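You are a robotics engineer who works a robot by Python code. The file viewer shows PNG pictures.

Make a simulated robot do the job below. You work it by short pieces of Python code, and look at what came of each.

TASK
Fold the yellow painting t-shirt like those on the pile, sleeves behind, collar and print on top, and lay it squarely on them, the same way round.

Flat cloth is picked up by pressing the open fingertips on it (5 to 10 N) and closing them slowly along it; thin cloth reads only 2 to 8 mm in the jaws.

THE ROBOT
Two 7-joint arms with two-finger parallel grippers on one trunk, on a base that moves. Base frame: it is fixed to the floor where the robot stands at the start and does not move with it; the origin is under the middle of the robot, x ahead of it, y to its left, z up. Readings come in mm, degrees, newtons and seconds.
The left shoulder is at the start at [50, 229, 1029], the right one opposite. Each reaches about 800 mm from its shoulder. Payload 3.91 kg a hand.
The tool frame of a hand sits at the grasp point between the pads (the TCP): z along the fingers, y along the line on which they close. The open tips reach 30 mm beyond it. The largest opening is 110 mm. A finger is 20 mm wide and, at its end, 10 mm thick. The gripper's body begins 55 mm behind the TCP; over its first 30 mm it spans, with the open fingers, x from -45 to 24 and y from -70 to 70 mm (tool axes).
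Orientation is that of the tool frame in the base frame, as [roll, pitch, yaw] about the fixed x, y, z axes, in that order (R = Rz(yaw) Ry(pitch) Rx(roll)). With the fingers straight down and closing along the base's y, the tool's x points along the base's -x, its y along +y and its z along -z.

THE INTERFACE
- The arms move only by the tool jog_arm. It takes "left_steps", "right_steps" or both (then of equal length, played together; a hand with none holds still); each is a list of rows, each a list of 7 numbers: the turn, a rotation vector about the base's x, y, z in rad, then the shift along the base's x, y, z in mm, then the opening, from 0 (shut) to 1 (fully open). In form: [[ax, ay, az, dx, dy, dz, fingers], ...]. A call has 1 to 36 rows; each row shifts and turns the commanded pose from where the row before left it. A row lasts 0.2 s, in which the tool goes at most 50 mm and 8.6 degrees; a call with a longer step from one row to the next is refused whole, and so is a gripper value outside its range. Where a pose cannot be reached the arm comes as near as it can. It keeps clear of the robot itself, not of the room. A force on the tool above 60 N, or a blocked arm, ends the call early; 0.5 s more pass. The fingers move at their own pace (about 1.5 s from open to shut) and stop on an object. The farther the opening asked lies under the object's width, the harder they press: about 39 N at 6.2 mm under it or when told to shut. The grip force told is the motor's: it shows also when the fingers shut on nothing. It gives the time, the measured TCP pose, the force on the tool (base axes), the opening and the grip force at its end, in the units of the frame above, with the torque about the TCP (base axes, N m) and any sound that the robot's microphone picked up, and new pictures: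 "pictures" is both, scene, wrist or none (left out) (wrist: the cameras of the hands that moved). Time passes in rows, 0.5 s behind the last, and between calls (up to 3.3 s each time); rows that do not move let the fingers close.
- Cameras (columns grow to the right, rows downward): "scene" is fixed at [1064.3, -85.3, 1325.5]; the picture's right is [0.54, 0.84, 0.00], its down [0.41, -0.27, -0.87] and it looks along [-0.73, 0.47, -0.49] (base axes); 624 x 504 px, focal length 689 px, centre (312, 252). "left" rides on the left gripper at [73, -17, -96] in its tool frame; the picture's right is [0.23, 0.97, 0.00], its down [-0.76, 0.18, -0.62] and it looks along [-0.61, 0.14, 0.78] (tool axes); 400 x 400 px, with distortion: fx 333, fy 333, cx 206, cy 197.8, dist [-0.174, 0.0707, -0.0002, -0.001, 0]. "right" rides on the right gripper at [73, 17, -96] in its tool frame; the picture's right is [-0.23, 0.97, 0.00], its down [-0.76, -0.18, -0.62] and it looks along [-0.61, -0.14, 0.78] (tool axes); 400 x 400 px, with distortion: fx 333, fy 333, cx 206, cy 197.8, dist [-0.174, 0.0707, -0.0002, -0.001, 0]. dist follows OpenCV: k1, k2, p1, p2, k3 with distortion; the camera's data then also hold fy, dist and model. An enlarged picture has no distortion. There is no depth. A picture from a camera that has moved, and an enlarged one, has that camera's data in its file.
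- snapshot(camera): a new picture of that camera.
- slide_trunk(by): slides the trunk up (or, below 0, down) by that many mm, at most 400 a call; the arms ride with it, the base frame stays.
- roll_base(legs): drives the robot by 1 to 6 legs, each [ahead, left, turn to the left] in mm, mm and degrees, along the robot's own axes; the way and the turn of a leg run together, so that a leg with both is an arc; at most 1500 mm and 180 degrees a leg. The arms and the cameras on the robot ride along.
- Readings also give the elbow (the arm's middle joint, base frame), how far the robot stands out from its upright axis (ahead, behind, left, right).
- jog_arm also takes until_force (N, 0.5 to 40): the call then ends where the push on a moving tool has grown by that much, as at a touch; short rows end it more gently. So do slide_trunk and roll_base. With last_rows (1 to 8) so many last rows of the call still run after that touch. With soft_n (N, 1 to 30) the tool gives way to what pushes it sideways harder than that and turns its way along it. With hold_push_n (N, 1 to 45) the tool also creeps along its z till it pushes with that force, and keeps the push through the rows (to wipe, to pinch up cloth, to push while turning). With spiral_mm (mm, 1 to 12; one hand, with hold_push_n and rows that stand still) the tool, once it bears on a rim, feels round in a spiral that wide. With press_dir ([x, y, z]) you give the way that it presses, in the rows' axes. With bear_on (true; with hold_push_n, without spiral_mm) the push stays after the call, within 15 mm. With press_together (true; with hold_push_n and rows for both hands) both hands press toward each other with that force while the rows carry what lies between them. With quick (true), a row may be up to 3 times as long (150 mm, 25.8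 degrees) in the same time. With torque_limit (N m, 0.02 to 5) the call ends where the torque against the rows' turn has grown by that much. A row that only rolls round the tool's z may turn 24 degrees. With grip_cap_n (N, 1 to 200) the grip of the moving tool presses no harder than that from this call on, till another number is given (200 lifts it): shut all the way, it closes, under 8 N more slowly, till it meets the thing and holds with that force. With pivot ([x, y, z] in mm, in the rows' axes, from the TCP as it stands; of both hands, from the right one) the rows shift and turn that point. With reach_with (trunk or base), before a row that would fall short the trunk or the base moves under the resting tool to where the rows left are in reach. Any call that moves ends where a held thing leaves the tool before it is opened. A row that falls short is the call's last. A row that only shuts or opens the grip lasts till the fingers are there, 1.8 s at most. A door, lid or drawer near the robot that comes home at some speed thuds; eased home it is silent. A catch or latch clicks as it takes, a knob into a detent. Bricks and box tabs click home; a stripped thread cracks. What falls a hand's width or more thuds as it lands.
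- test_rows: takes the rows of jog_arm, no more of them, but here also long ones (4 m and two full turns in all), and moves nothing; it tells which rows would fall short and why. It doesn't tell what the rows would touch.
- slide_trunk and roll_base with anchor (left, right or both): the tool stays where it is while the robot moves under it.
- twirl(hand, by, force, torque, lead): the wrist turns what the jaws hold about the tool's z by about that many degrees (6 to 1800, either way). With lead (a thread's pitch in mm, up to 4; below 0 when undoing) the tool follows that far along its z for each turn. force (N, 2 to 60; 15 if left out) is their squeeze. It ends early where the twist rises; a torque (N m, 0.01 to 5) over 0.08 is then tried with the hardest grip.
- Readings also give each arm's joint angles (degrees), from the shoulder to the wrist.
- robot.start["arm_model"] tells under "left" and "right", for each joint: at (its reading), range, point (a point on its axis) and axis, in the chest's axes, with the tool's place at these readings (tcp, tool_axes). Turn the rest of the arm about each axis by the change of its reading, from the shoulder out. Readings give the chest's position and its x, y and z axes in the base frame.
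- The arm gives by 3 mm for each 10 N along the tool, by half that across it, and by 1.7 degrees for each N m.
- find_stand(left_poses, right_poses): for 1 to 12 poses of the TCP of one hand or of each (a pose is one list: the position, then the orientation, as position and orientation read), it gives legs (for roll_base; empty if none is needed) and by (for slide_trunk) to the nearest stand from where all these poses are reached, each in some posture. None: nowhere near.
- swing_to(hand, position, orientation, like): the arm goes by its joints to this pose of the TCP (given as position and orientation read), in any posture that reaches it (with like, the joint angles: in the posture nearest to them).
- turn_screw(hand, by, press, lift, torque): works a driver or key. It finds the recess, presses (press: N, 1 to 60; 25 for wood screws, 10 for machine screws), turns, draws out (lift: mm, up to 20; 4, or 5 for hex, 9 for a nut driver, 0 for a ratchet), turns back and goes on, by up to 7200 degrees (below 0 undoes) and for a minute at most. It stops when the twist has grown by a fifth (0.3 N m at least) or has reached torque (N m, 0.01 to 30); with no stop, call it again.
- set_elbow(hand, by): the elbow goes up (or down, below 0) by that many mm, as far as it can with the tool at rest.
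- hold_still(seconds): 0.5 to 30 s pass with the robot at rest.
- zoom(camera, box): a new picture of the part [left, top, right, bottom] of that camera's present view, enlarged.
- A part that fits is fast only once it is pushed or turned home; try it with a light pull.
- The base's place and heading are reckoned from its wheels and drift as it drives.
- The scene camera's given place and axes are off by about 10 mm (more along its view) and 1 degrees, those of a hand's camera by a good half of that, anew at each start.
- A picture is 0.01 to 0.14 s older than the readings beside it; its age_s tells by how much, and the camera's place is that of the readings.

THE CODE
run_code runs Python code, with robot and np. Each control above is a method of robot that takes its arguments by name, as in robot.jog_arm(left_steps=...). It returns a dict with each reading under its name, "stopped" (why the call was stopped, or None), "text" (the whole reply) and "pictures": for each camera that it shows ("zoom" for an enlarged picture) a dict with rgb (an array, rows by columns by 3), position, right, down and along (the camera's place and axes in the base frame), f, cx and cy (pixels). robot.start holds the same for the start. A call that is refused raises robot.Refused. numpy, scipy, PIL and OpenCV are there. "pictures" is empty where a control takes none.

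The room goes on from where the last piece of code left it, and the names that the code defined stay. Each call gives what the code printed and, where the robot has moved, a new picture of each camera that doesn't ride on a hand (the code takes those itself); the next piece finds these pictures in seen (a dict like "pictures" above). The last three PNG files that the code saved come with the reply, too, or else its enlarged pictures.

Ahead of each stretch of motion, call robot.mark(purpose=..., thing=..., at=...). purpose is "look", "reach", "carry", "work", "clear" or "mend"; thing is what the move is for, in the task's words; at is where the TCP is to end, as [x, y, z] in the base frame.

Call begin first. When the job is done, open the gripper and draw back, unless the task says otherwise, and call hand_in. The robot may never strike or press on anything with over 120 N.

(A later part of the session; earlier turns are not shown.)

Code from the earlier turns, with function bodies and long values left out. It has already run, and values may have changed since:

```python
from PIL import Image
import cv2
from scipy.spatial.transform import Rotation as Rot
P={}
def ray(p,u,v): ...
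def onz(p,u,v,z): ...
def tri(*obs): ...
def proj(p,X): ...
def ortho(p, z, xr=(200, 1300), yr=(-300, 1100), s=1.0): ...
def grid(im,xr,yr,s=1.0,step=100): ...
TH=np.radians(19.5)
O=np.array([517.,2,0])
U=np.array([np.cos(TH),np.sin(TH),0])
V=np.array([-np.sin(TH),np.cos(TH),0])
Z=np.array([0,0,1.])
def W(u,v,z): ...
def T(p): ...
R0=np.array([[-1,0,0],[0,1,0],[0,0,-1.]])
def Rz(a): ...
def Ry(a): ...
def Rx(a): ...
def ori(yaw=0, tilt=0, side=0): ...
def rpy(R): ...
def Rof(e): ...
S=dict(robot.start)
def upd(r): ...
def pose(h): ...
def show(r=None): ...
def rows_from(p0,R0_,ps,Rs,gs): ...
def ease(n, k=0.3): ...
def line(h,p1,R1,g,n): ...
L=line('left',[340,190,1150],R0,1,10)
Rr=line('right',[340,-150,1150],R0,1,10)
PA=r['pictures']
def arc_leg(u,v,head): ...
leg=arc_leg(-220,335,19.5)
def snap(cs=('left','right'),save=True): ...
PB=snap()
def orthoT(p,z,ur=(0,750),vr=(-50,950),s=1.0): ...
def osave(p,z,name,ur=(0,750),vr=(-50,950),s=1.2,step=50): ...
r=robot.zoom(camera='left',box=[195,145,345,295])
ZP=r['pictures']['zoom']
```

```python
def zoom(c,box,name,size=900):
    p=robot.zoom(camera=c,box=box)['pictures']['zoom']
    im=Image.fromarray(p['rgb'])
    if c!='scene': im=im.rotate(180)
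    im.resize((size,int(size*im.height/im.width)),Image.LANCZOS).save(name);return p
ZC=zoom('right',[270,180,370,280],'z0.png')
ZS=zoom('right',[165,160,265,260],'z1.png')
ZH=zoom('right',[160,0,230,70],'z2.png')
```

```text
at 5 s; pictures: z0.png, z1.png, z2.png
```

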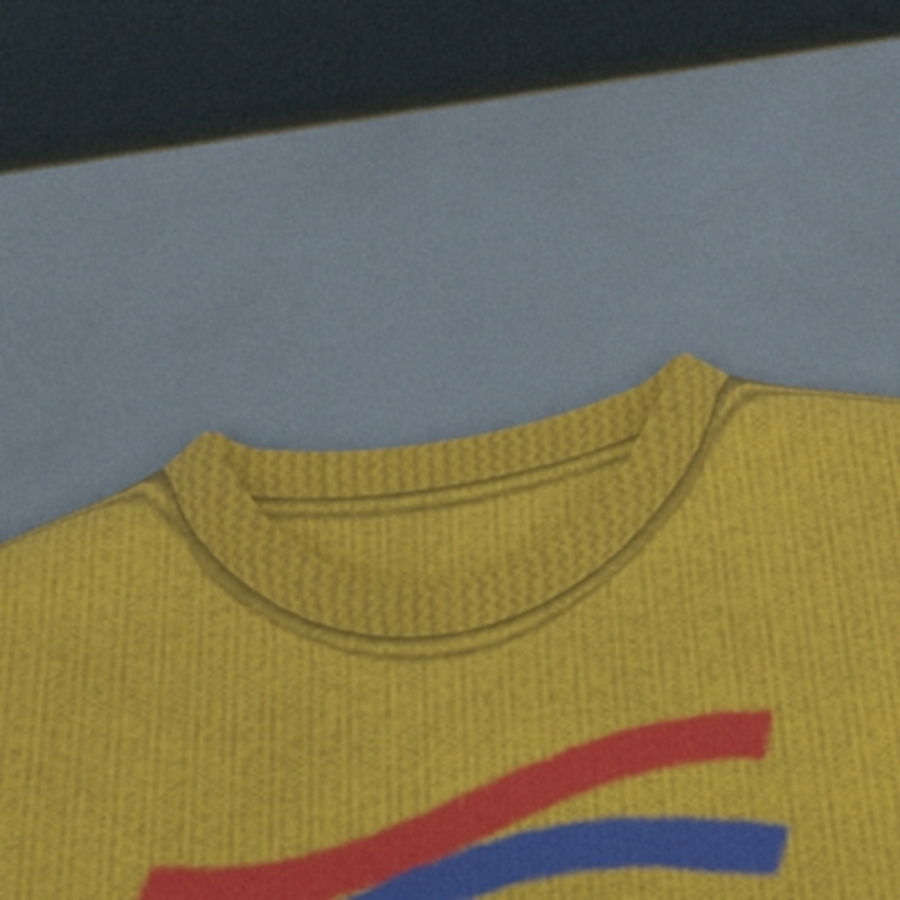

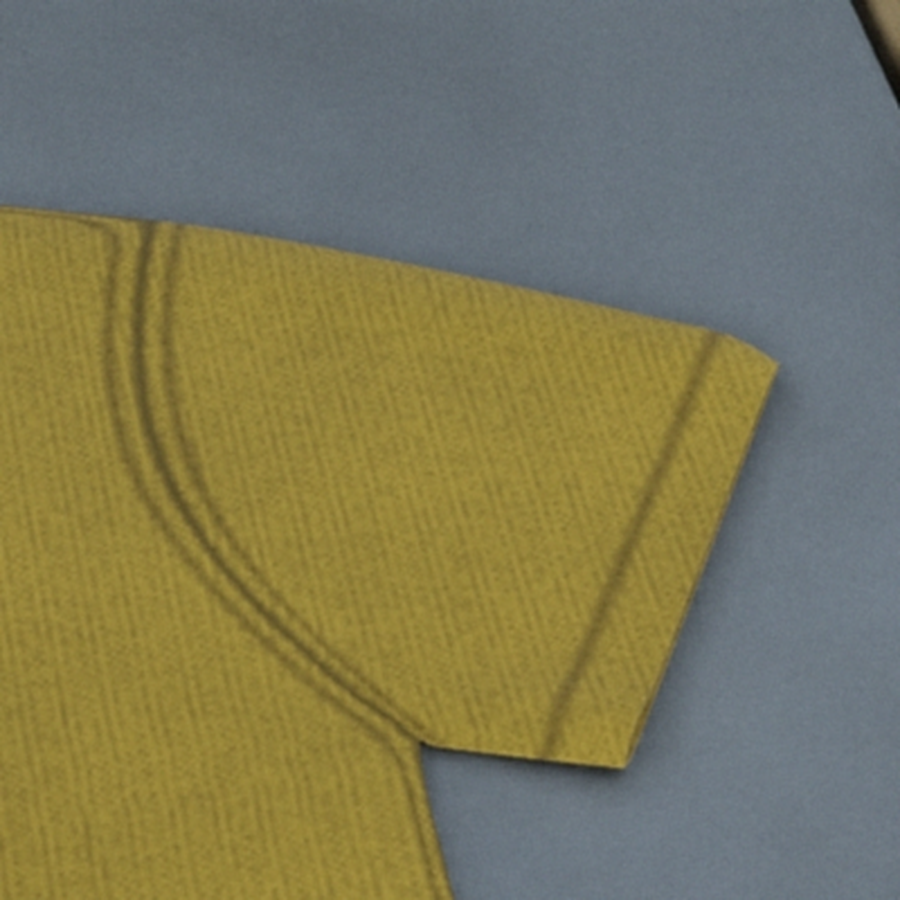

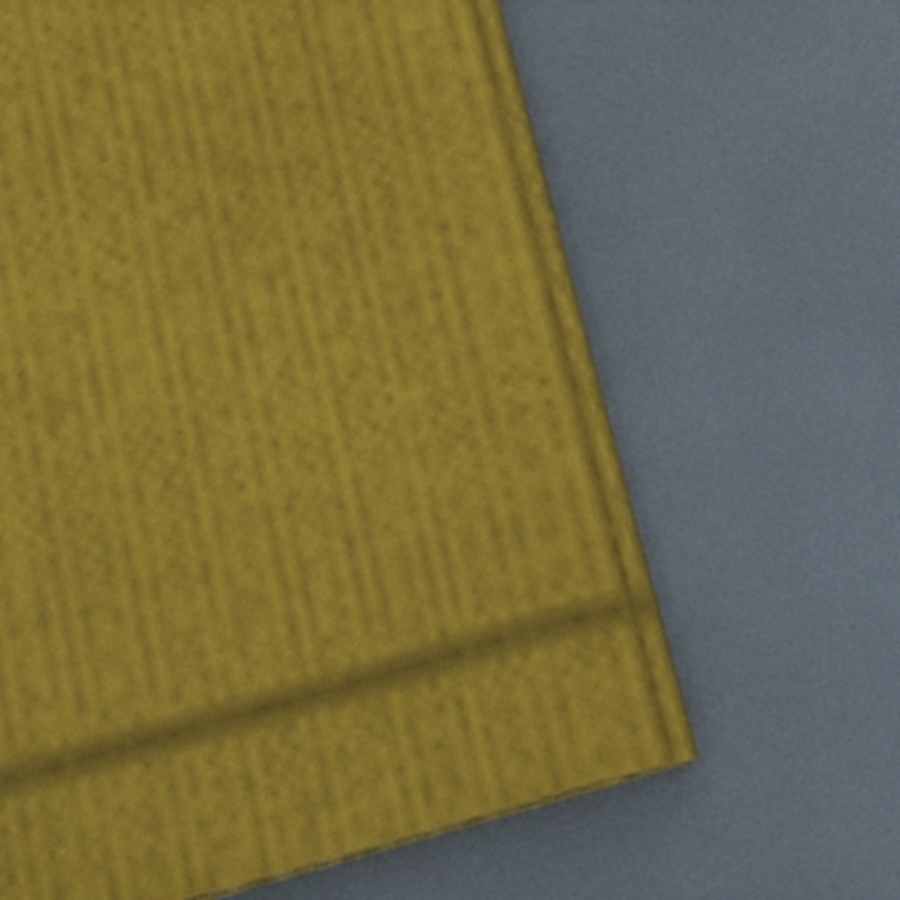

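```python
osave(P['left'],762,'a.png');osave(PA['left'],762,'b.png');osave(P['scene'],762,'c.png')
```

```text
at 5 s; pictures: a.png, b.png, c.png
```

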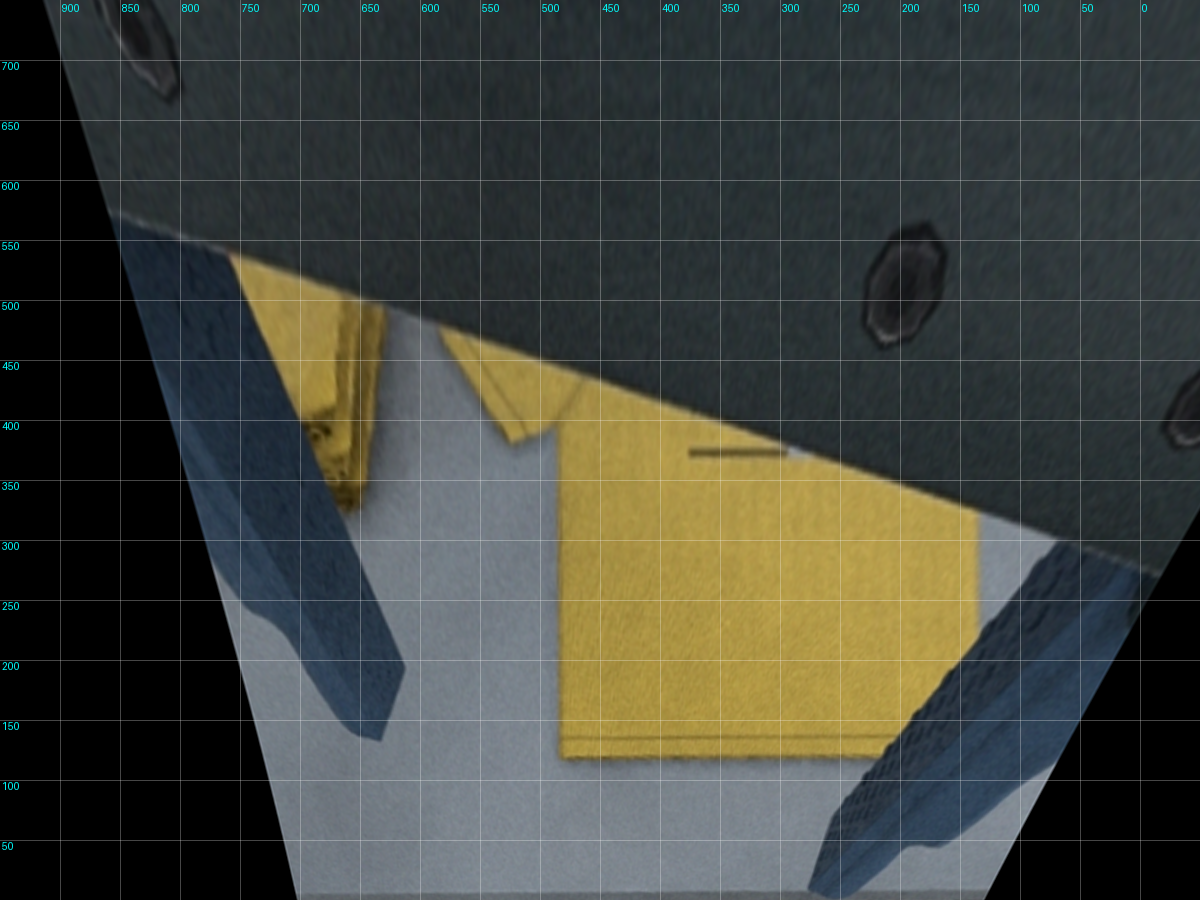

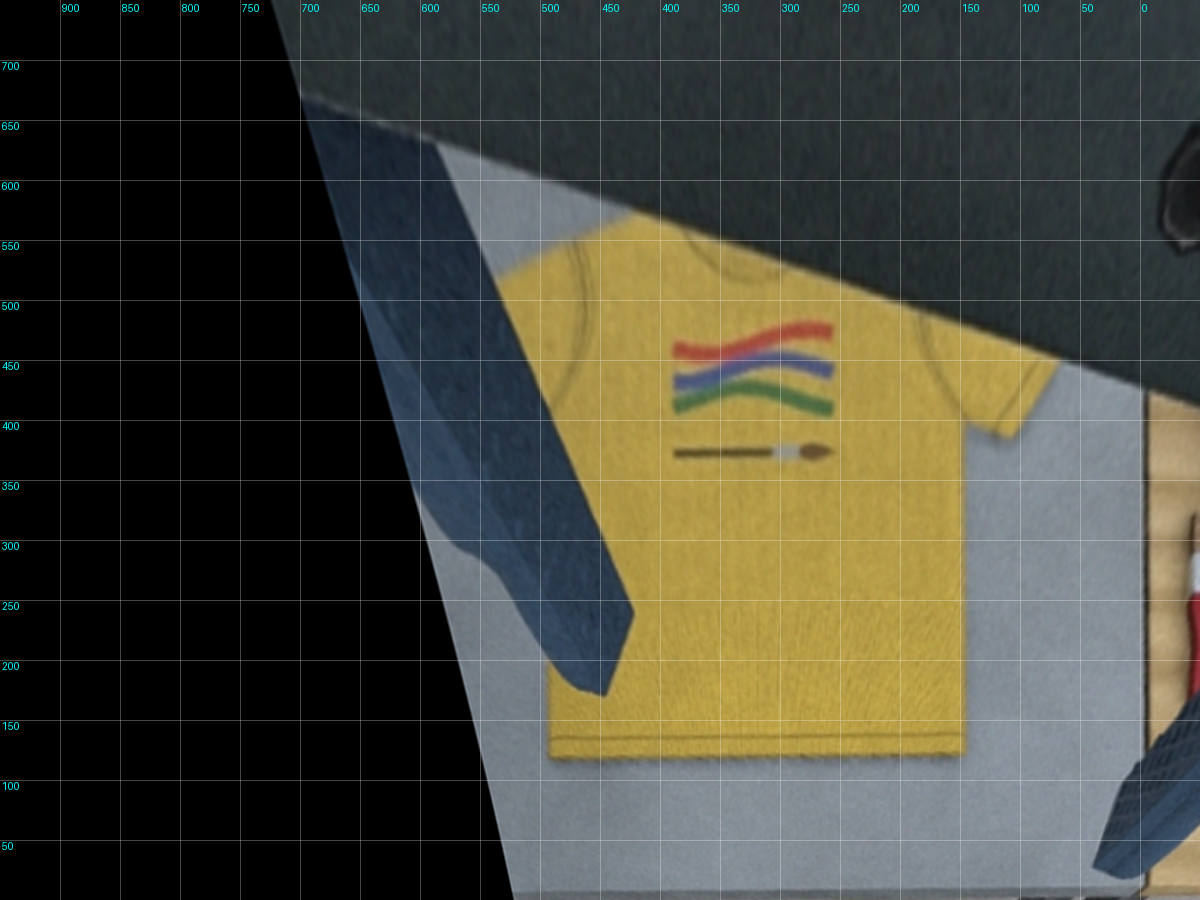

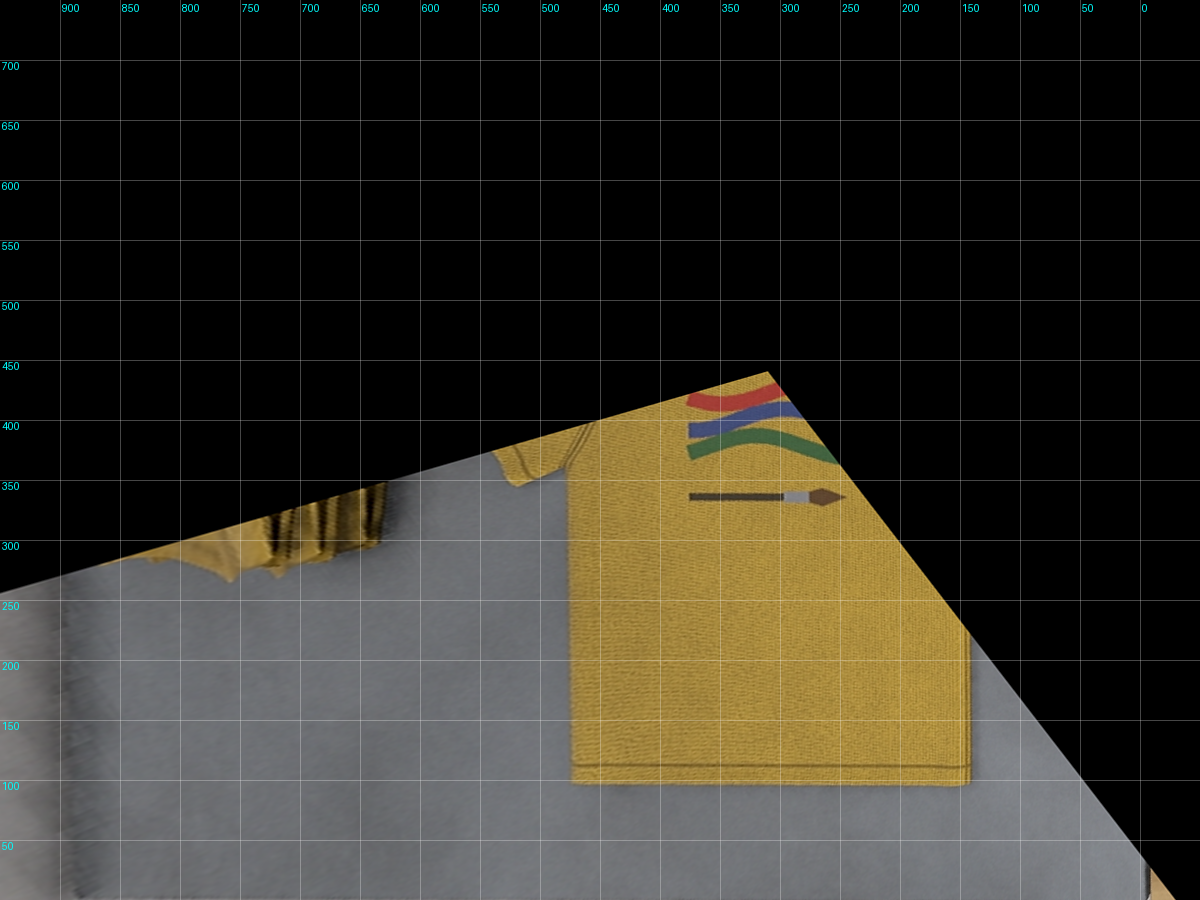

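```python
osave(P['right'],762,'a.png',vr=(-500,500));osave(PA['right'],762,'b.png',vr=(-500,500));osave(PB['right'],762,'c.png',vr=(-500,500))
```

```text
at 5 s; pictures: a.png, b.png, c.png
```

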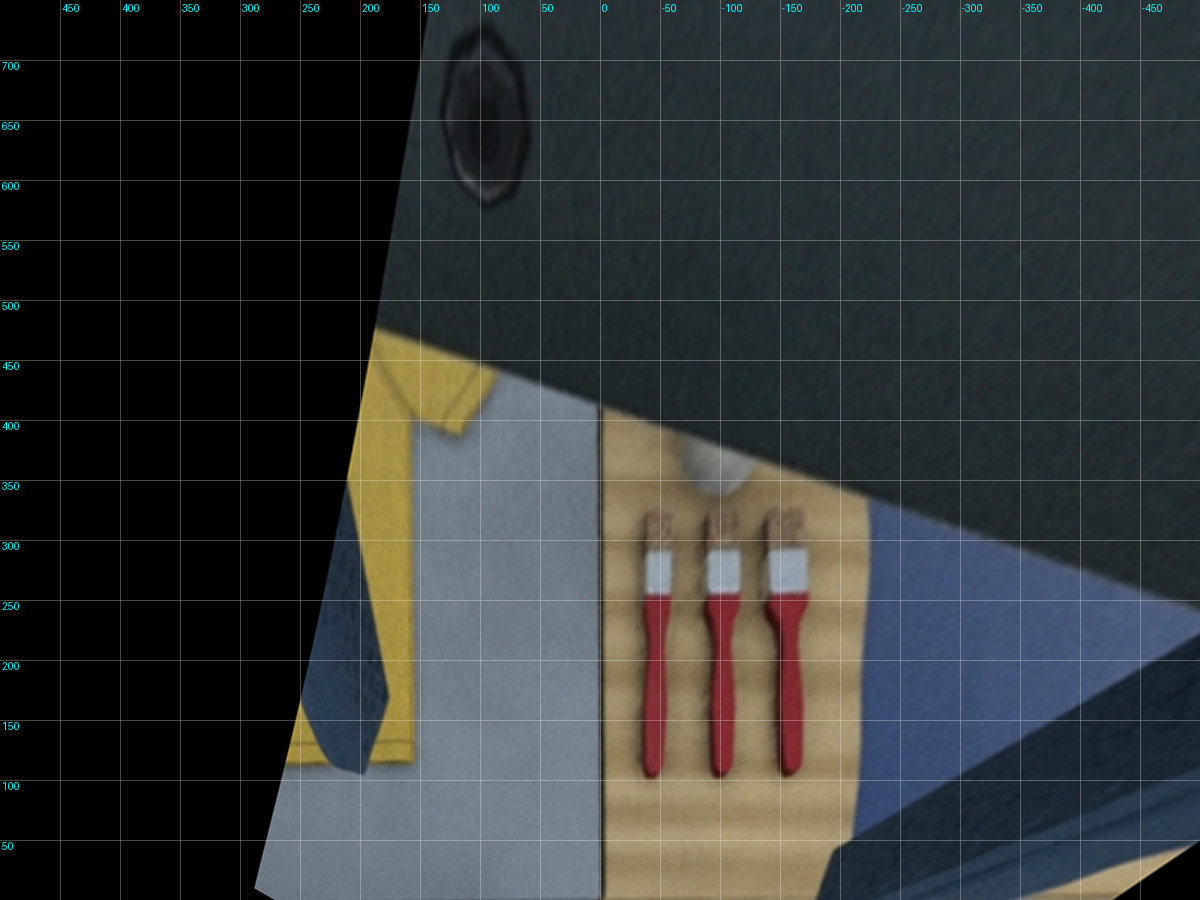

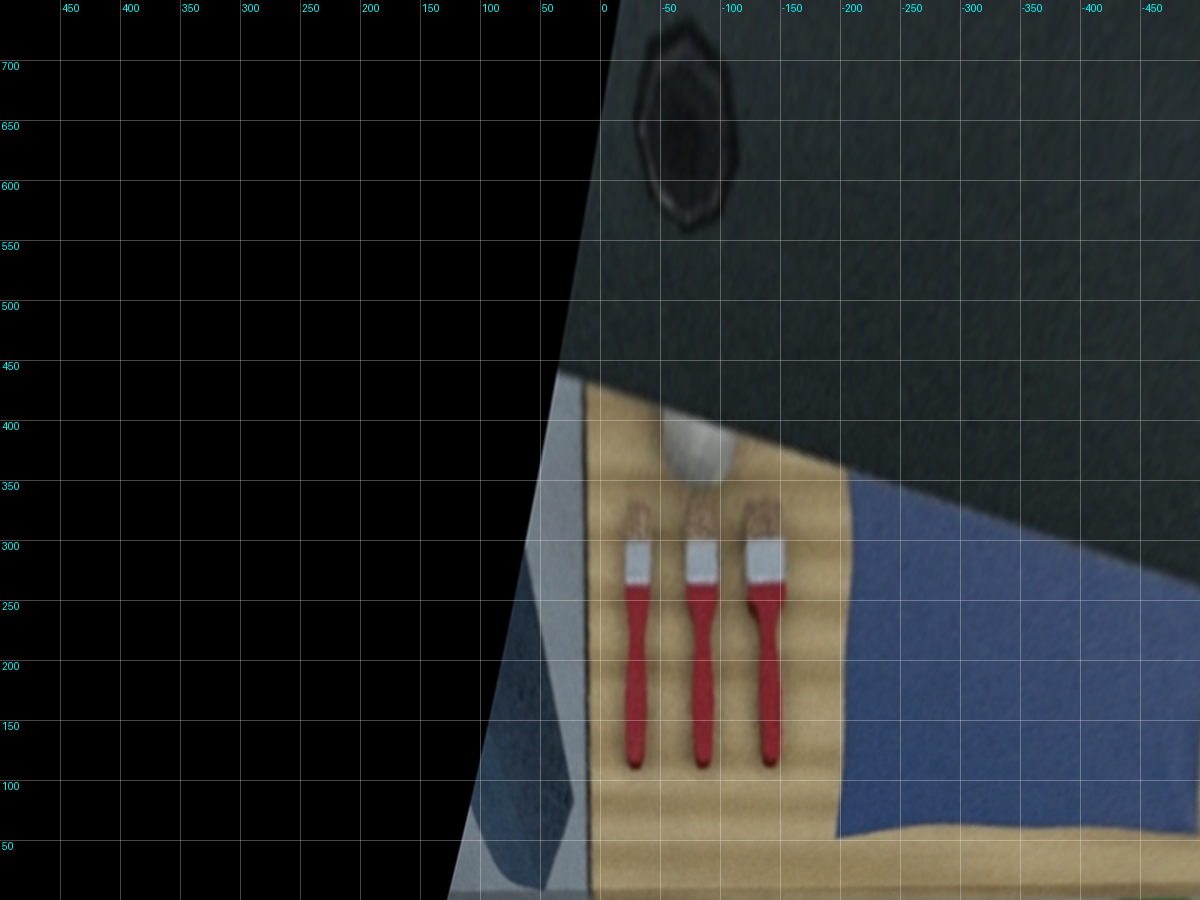

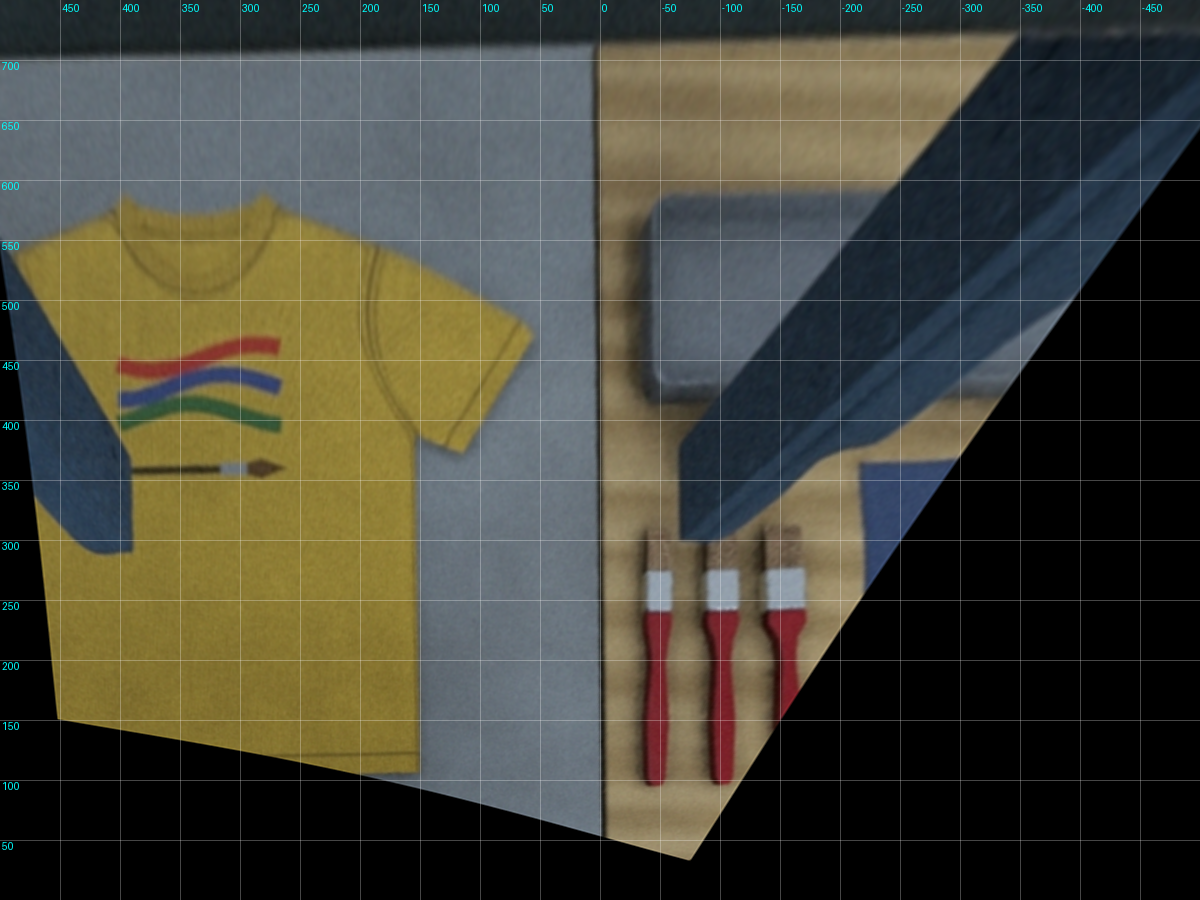

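```python
from scipy.optimize import least_squares
def opx(p,col,row,vmax=950,z=762,s=1.2,umax=750):
    return proj(p,W(umax-row/s,vmax-col/s,z))[0]
OBS=[] # (shot name, cam, pic, feature, px)
def add(name,cam,p,feats,vmax=950):
    for k,(c,r_) in feats.items(): OBS.append((name,cam,p,k,opx(p,c,r_,vmax)))
add('0L','left',P['left'],dict(hemL=(560,757),seamL=(560,738),slowL=(512,443),bend=(689,453),bfer=(787,453)))
add('AL','left',PA['left'],dict(hemL=(549,758),seamL=(549,739),hemR=(965,753),seamR=(965,734),bend=(674,454),bfer=(773,453),btip=(837,452),slowR=(1012,438),pitR=(965,421),redL=(673,349),redR=(833,332),grL=(674,408),grR=(833,409)))
add('S','scene',P['scene'],dict(hemL=(572,783),seamL=(572,765),hemR=(970,785),seamR=(970,767),bend=(689,497),bfer=(784,497),btip=(846,497),slowL=(517,487),pitL=(565,467),grL=(688,453),redL=(688,399)))
add('BL','left',PB['left'],dict(seamL=(557,747),pitL=(549,436),slowL=(505,455),stipL=(432,343),colL=(690,196),btip=(843,460),redL=(681,360),grR=(839,417)))
add('BR','right',PB['right'],dict(colL=(665,195),colR=(806,192),btip=(826,467),bfer=(760,469),redL=(657,365),redR=(820,346),grR=(821,425),pitR=(956,436),slowR=(1003,453),stipR=(1073,337),hemR=(959,772),seamR=(959,753)))
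add('BR','right',PB['right'],dict(x1=(658,611),x2=(722,610),x3=(786,609),y1=(658,571),y3=(785,568),e1=(655,785)),500)
add('0R','right',P['right'],dict(hemR=(414,762),seamR=(414,742),pitR=(412,417),slowR=(461,435),x1=(658,594),x2=(723,593),x3=(788,592),y1=(658,551),y3=(788,548),e1=(653,777)),500)
add('AR','right',PA['right'],dict(x1=(637,585),x2=(702,584),x3=(766,583),y1=(637,541),y3=(765,538),e1=(635,768)),500)
for nm,c,p,px in [('0R','right',P['right'],(190,109.5)),('S','scene',P['scene'],(94,488.5)),('AR','right',PA['right'],(331,111.5)),('AL','left',PA['left'],(66.5,114.5))]:
    OBS.append((nm,c,p,'xtab',np.array(px)))
def adj(p,d,shot=None,base=None):
    q=dict(p);M=np.stack([p['right'],p['down'],p['along']],1).astype(float)
    pos=np.array(p['position'],float)+M@d[:3];M=M@Rot.from_rotvec(np.radians(d[3:6])).as_matrix()
    if shot is not None:
        pos=pos+shot[:3];M=Rot.from_rotvec(np.radians(shot[3:])).as_matrix()@M
    if base is not None:
        c=np.array([198.3,247.9,0]);Rb=Rz(base[2]);pos=c+Rb@(pos-c)+np.array([base[0],base[1],0]);M=Rb@M
    q['position']=pos;q['right'],q['down'],q['along']=M.T;return q
feats=sorted({o[3] for o in OBS});shots=sorted({o[0] for o in OBS if o[0]!='S'})
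def unpack(x):
    D={'left':x[0:6],'right':x[6:12],'scene':x[12:18]};base=x[18:21];zt=x[21];i=22
    sh={s:x[i+6*j:i+6*j+6] for j,s in enumerate(shots)};i+=6*len(shots)
    F={f:x[i+3*j:i+3*j+3] for j,f in enumerate(feats)};return D,base,zt,sh,F
def res(x):
    D,base,zt,sh,F=unpack(x);out=[]
    for nm,c,p,f,px in OBS:
        q=adj(p,D[c],sh.get(nm),base if nm[0]=='B' else None)
        out+=list((proj(q,F[f])[0]-px)/0.6)
    for c in D:
        sp,sr=(7,0.7) if c=='scene' else (3.5,0.4)
        out+=list(D[c][:3]/sp)+list(D[c][3:]/sr)
    out+=list(base/np.array([4,4,.4]))
    for s in sh: out+=list(sh[s][:3]/2)+list(sh[s][3:]/0.25)
    for f in F:
        if f[0] not in 'xye': out.append((F[f][2]-zt)/1.0)
        else: out.append((F[f][2]-zt)/8)
    return np.array(out)
x0=np.concatenate([np.zeros(21),[770],np.zeros(6*len(shots))]+[onz(*[(o[2],*o[4]) for o in OBS if o[3]==f][0],770) for f in feats])
sol=least_squares(res,x0,loss='soft_l1',f_scale=2)
D,base,zt,sh,F=unpack(sol.x)
print('cost',sol.cost,'zt',zt,'base',base);print(D);print(sh)
for f in feats: print(f,T(F[f]))
cov=np.linalg.inv(sol.jac.T@sol.jac);print('sd zt',cov[21,21]**.5)
```

```text
cost 22.943600669168905 zt 784.8413522619547 base [-3.3 -1.9 -0.5]
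{'left': array([-1.2, -3.7, -5.9,  0.2, -0. ,  0.4]), 'right': array([ 2.1, -0.1,  7.1,  0.5, -0.5,  0.2]), 'scene': array([ 11.5, -10.9,  -4.9,   0.7,  -0.3,   0.4])}
{'0L': array([-0.1, -0.3,  0.4, -0. , -0.1,  0.1]), '0R': array([ 1.2,  0.1, -0.9, -0.1,  0.1, -0. ]), 'AL': array([-0.9, -0.5, -0.5,  0.1,  0.1, -0.1]), 'AR': array([ 0.2,  0.5, -0.2,  0.1,  0.1, -0.1]), 'BL': array([-0.6, -0.3,  0.6, -0. ,  0. , -0.1]), 'BR': array([-0.1, -0.2, -0.3, -0. ,  0. , -0.1])}
bend [336.3 379.3 784.9]
bfer [336.3 301.2 784.5]
btip [336.6 250.  784.5]
colL [547.3 369.8 785.1]
colR [548.8 261.2 784.8]
e1 [ 83.4 -33.3 786.8]
grL [372.7 379.5 784.9]
grR [370.  253.2 784.7]
hemL [ 97.1 481.7 784.7]
hemR [ 97.3 149.8 784.7]
pitL [360.5 483.6 784.1]
pitR [358.9 148.5 784.9]
redL [417.4 378.9 785.2]
redR [430.2 252.6 784.9]
seamL [112.2 481.5 784.7]
seamR [112.3 149.6 784.7]
slowL [344.6 519.5 785.7]
slowR [345.2 111.6 784.8]
stipL [434.8 576.  784.8]
stipR [434.   55.7 784.8]
x1 [217.5 -35.5 791.4]
x2 [217.5 -84.8 791.5]
x3 [ 217.2 -133.5  792.1]
xtab [ -6.7   7.7 775.6]
y1 [247.8 -35.3 793.1]
y3 [ 248.2 -132.3  793.9]
sd zt 5.030367738801989
at 5 s; pictures: none, as the robot has not moved
```

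```python
Dcal={k:v.copy() for k,v in D.items()};BASEERR=base.copy()
def cal(c,p):
    # all in the frame that the robot now reckons in (scene camera moved by the inverse base error)
    q=adj(p,Dcal[c])
    if c=='scene': q=adj(q,np.zeros(6),None,-BASEERR)
    return q
ZPs=robot.zoom(camera='scene',box=[524,230,624,330])['pictures']['zoom']
ZPc=cal('left',ZP);ZSc=cal('scene',ZPs)
k=400/900
def zz(c,r_): return (399.5-c*k,399.5-r_*k)
for nm,a,b in [('top tip',(416,750),(471,204)),('mid tip',(424,809),(439,262)),('low tip',(443,838),(437,330))]:
    x,e=tri((ZPc,*zz(*a)),(ZSc,*b));print(nm,T(x),e)
osave(ZPc,835,'a.png',ur=(250,600),vr=(580,900),s=3,step=20)
osave(cal('left',PB['left']),785,'b.png');osave(cal('right',PB['right']),785,'c.png')
```

```text
top tip [285.5 680.5 831.3] [0.4, 0.4]
mid tip [280.4 680.1 810.3] [0.3, 0.3]
low tip [284.1 679.7 788.7] [0.1, 0.1]
at 5 s; pictures: a.png, b.png, c.png
```

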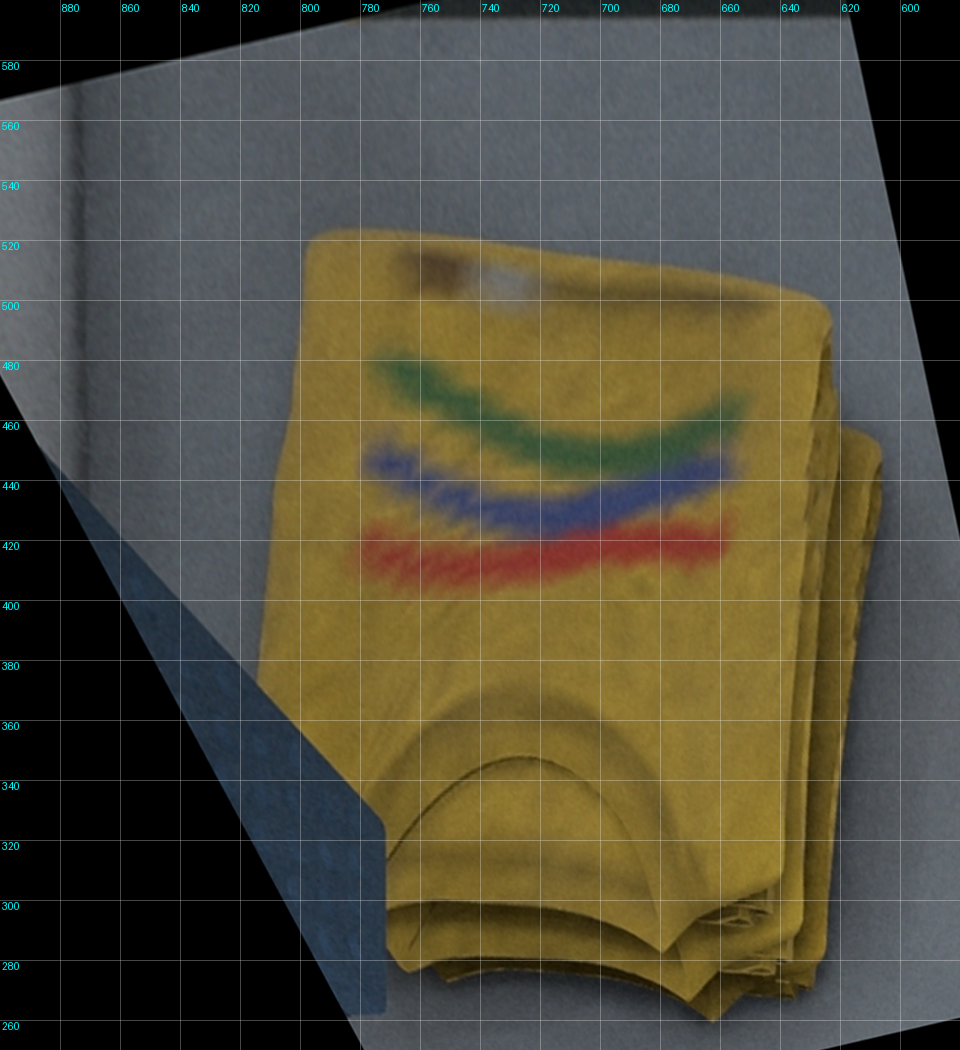

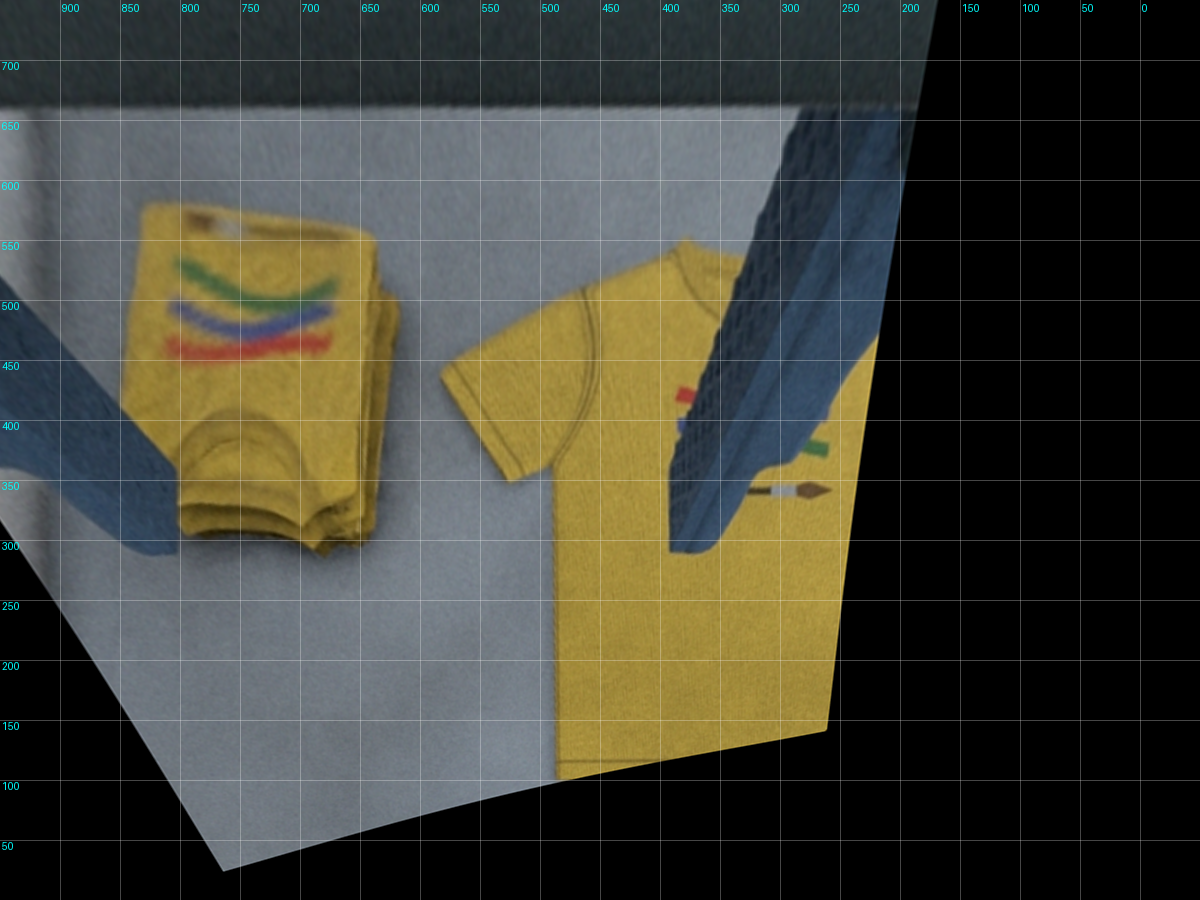

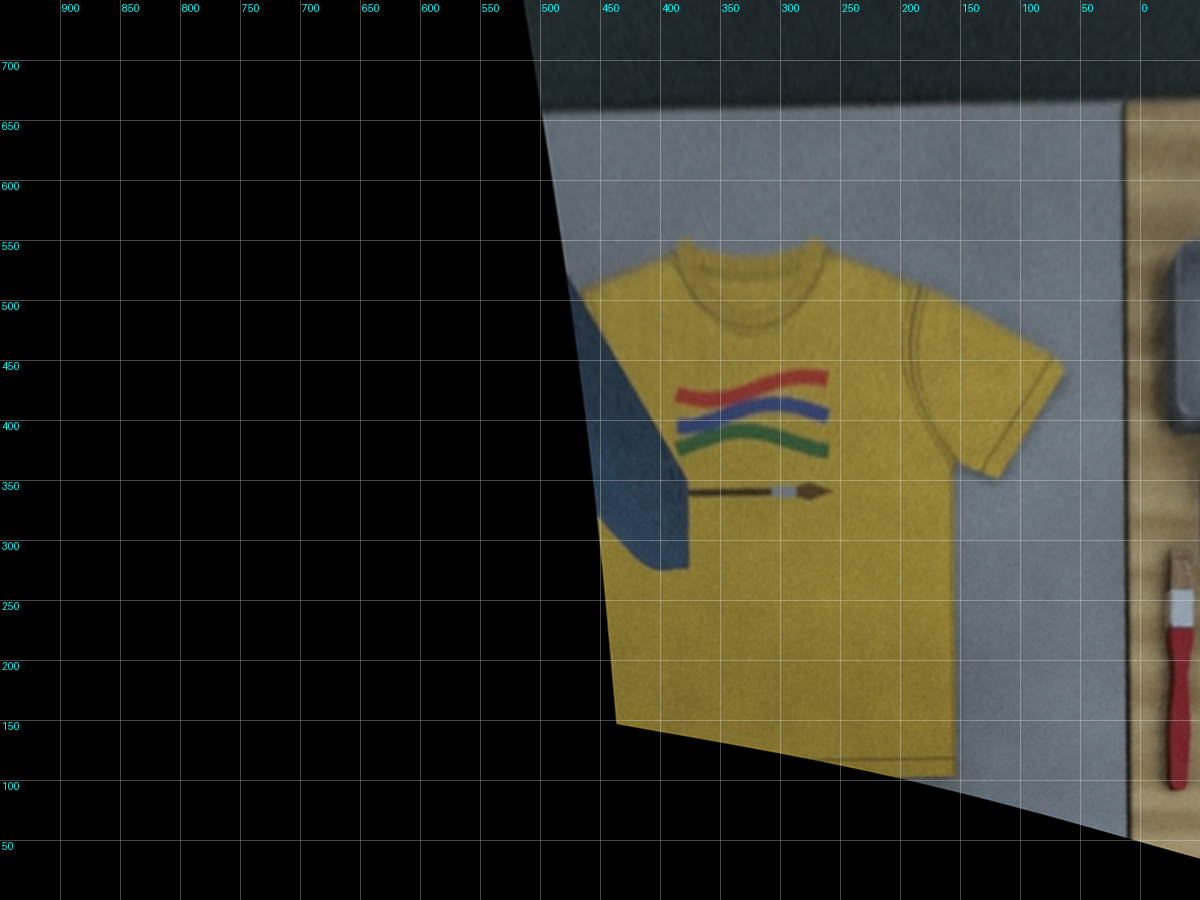

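```python
sc=cal('scene',robot.snapshot(camera='scene')['pictures']['scene'])
zp=cal('scene',zoom('scene',[0,200,330,504],'z0.png',1000))
def torobot(X):
    x,y,h=S['robot x, y, heading'];return Rz(-h)@(np.array(X)-np.array([x,y,0]))
def on_robot_plane(p,px,axis,val):
    o,d=ray(p,*px);o=torobot(o);d=Rz(-S['robot x, y, heading'][2])@d
    return o+d*(val-o[axis])/d[axis]
print('hip',on_robot_plane(sc,(52,363),0,0))
print('waist',on_robot_plane(sc,(148,272),1,0))
print('plate front',on_robot_plane(sc,(185,302),1,0))
print('chest front',on_robot_plane(sc,(270,190),1,0))
def standT(legs):
    x,y,h=S['robot x, y, heading'];p=np.array([x,y,0.])
    for a,l,t in legs: p=p+Rz(h+t/2)@np.array([a,l,0]);h+=t
    return T(p)[:2],h-19.5
for hand in['left','right']:
  for u in [450,500,530,560,590]:
    kw={hand+'_poses':[list(W(u,410 if hand=='left' else 232,812))+rpy(ori(0,0))]}
    r=robot.find_stand(**kw)
    print(hand,u,r['legs'],r['by'],standT(r['legs']) if r['legs'] is not None else None)
```

```text
hip [   0.  -233.5  780.5]
waist [-84.1   0.  780.5]
plate front [ -1.1   0.  755.1]
chest front [186.9   0.  994. ]
left 450 [[0.0, 0.0, -60.0]] 0.0 (array([-218.3,  338.2]), -59.6)
left 500 [[0.0, 0.0, -60.0]] 0.0 (array([-218.3,  338.2]), -59.6)
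left 530 [[0.0, 0.0, -60.0]] 0.0 (array([-218.3,  338.2]), -59.6)
left 560 [[0.0, 0.0, -60.0]] 0.0 (array([-218.3,  338.2]), -59.6)
left 590 None None None
right 450 [[0.0, 0.0, 60.0]] 0.0 (array([-218.3,  338.2]), 60.400000000000006)
right 500 [[0.0, 0.0, 60.0]] 0.0 (array([-218.3,  338.2]), 60.400000000000006)
right 530 [[0.0, 0.0, 60.0]] 0.0 (array([-218.3,  338.2]), 60.400000000000006)
right 560 [[0.0, 0.0, 60.0]] 0.0 (array([-218.3,  338.2]), 60.400000000000006)
right 590 None None None
at 5 s; pictures: scene, z0.png
```

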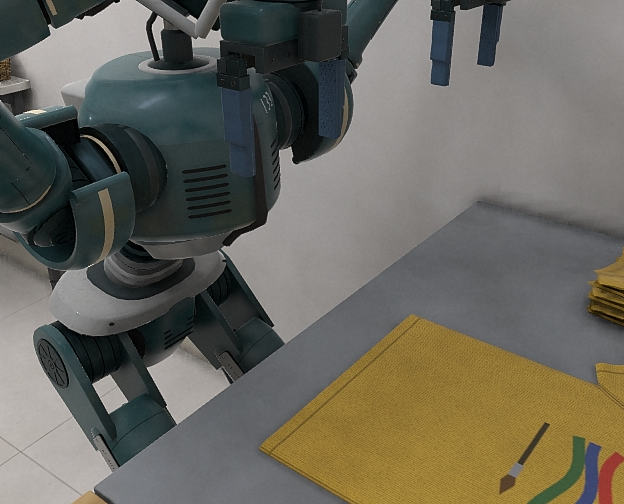

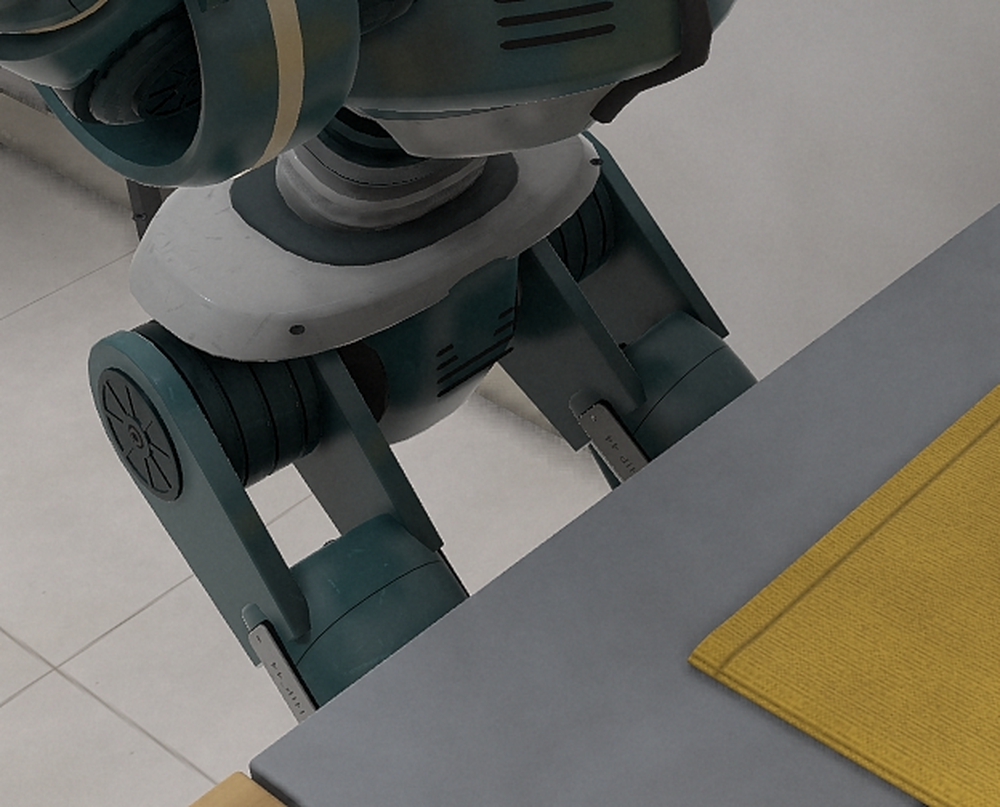

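```python
for nm,c,p,px in [('leg1','right',P['right'],(215,17)),('leg2','right',P['right'],(196,30)),('leg1','left',PA['left'],(155,31)),('leg2','left',PA['left'],(135,34)),('legL','left',PA['left'],(386,12))]:
    print(nm,T(onz(cal(c,p),*px,0)))
for tl in [0,10,20]:
  for yr in [0,180]:
    r=robot.find_stand(left_poses=[list(W(510,232,812))+rpy(ori(0,tl)@Rz(yr))],right_poses=[list(W(122,232,812))+rpy(ori(180,0))])
    print(tl,yr,r['legs'],r['by'],standT(r['legs']) if r['legs'] is not None else None)
# arm model
AM=robot.start['arm_model']
def fk(h,q):
    m=AM[h];R=np.eye(3);t=np.zeros(3);pts=[];axs=[]
    for i in range(7):
        p=np.array(m['point'][i]);a=np.array(m['axis'][i]);a=a/np.linalg.norm(a)
        pts.append(R@p+t);axs.append(R@a)
        Ri=Rot.from_rotvec(a*np.radians(q[i]-m['at'][i])).as_matrix()
        t=t+R@(p-Ri@p);R=R@Ri
    return R@np.array(m['tcp'])+t,R@np.array(m['tool_axes']).T,np.array(pts),np.array(axs)
for h in['left','right']:
    p,R,pts,_=fk(h,S[h+'_joint angles']);C=np.array(S['chest axes']).T
    print(h,C@p+S['chest position'],S[h+'_position'],rpy(C@R),C@pts[3]+S['chest position'],S[h+'_elbow'])
    q=list(S[h+'_joint angles'])
    for j4 in [2,20,30,60,120,144]:
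        q[3]=j4;_,_,pts,_=fk(h,q);print(j4,np.linalg.norm(pts[5]-pts[1]).round(),end='; ')
    print()
```

```text
leg1 [27.1 48.6  0. ]
leg2 [ 27.9 -26.1   0. ]
leg1 [29.7 41.9  0. ]
leg2 [ 29.7 -31.    0. ]
legL [ 41. 865.   0.]
0 0 [[0.0, 75.0, 0.0], [0.0, 0.0, -60.0]] 0.0 (array([-218.9,  413.2]), -59.6)
0 180 [[0.0, 75.0, 0.0], [0.0, 0.0, -60.0]] 0.0 (array([-218.9,  413.2]), -59.6)
10 0 [[0.0, -75.0, 0.0], [0.0, 0.0, -30.0]] 0.0 (array([-217.8,  263.2]), -29.6)
10 180 [[0.0, -75.0, 0.0], [0.0, 0.0, -30.0]] 0.0 (array([-217.8,  263.2]), -29.6)
20 0 [[0.0, -75.0, 0.0], [0.0, 0.0, -30.0]] 0.0 (array([-217.8,  263.2]), -29.6)
20 180 [[0.0, -75.0, 0.0], [0.0, 0.0, -30.0]] 0.0 (array([-217.8,  263.2]), -29.6)
left [ 453.2  541.1 1149.5] [453.4, 541.2, 1149.7] [-179.94190816672122, 0.12797921998729148, -160.23578238853582] [ 196.8  680.  1264.5] [196.9, 680.1, 1265.1]
2 611.0; 20 608.0; 30 600.0; 60 548.0; 120 340.0; 144 227.0; 
right [ 569.3  221.6 1149.4] [569.3, 221.3, 1149.8] [179.9920639802541, 0.29018718806541843, -159.93275146090159] [ 533.1  -57.5 1232.5] [533.2, -58.0, 1232.8]
2 611.0; 20 608.0; 30 600.0; 60 548.0; 120 340.0; 144 227.0;
at 5 s; pictures: scene
```

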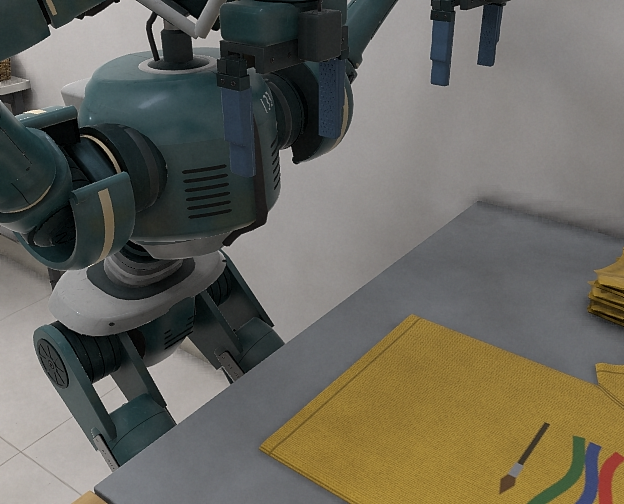

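```python
ZT=779.
def oriT(yaw,fwd=0,left=0):
    # hand with fingers down, yawed (table frame), then leaned so the fingers point fwd (+u) / left (+v)
    return Rz(np.degrees(TH))@Ry(-fwd)@Rx(left)@Rz(yaw)@R0
def tcp(u,v,h,R):  # fingertip middle at (u,v,h over the table)
    return W(u,v,ZT+h)-30*R[:,2]
def PT(u,v,h,yaw,fwd=0,left=0):
    R=oriT(yaw,fwd,left);return tcp(u,v,h,R),R
def hyp(stand,pr):
    # pose as it would lie for the robot as it stands now
    u,v,hd=stand[:3];dz=stand[3] if len(stand)>3 else 0
    x,y,h=S['robot x, y, heading'];M=Rz(h-(hd+19.5))
    return np.array([x,y,-dz])+M@(pr[0]-W(u,v,0)),M@pr[1]
def test(seq,hands=('left','right')):
    kw={}
    for i,h in enumerate(('left','right')):
        if h not in hands: continue
        ps=[hyp(s[0],s[1+i]) for s in seq]
        kw[h+'_steps']=rows_from(*pose(h),[p[0] for p in ps],[p[1] for p in ps],[0.4]*len(ps))
    try: return robot.test_rows(**kw)['text']
    except robot.Refused as e: return 'REFUSED '+str(e)
A=(-185,300,-35);B=(-265,300,0);C=(-170,330,0)
def pair(um,vm,ang,h,fwd=0,left=0,span=388):
    c,s=np.cos(np.radians(ang)),np.sin(np.radians(ang))
    return PT(um+c*span/2,vm+s*span/2,h,ang-180,fwd,left),PT(um-c*span/2,vm-s*span/2,h,ang-180,fwd,left)
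seq=[(A,PT(380,260,250,-110),PT(80,100,250,-110)),
     (A,PT(510,232,100,-180,5),PT(122,232,100,-180)),
     (A,PT(510,232,0,-180,5),PT(122,232,0,-180)),
     (A,*pair(300,220,10,150,5)),
     (A,*pair(270,180,35,300,10,-5)),
     (A,*pair(240,140,55,375,16,-12)),
     (B,*pair(350,370,90,375,40)),
     (B,*pair(450,349,90,365,52)),
     (B,*pair(300,349,90,230,40)),
     (B,*pair(150,349,90,90,25)),
     (B,*pair(45,349,90,10,10)),
     (B,*pair(45,349,90,120,0)),
     (C,PT(375,470,100,-90),PT(282,155,100,-90)),
     (C,PT(375,470,0,-90),PT(282,155,0,-90)),
     (C,PT(223,470,150,-90),PT(223,155,65,-90)),
     (C,PT(70,470,15,-90),PT(165,155,10,-90)),
    ]
print(test(seq))
print(robot.test_rows(left_steps=[[0,0,0,0,0,0,1]])['text'])
for c in ['left','right']:
    p,R=pose(c);pc=cal(c,PB[c])
    pts=[p+R@np.array([x,y,30]) for y in(-55,55) for x in(10,-10)]
    print(c,proj(pc,pts)*2,proj(PB[c],pts)*2)
```

```text
left hand would fall short: row 3, 8, 11, 13, 14, 15, 16 (row 3: joint 1, 2 at its end (1 is at the shoulder); short by 61.0 mm and 0.0 degrees; the last pose is in reach with the trunk moved by -100.0 mm; with reach_with the robot looks for a place from which the rows are in reach)
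every row is in reach
left [[171.2 238.3]
 [169.9 316.7]
 [651.  333.9]
 [617.5 398.8]] [[156.6 209.7]
 [155.7 292.7]
 [655.  314.1]
 [619.7 382.4]]
right [[147.7 320.7]
 [186.1 391.3]
 [664.6 209.3]
 [666.8 296.4]] [[163.3 317.4]
 [198.9 385.1]
 [657.6 214.4]
 [659.2 296.6]]
at 5 s; pictures: scene
```

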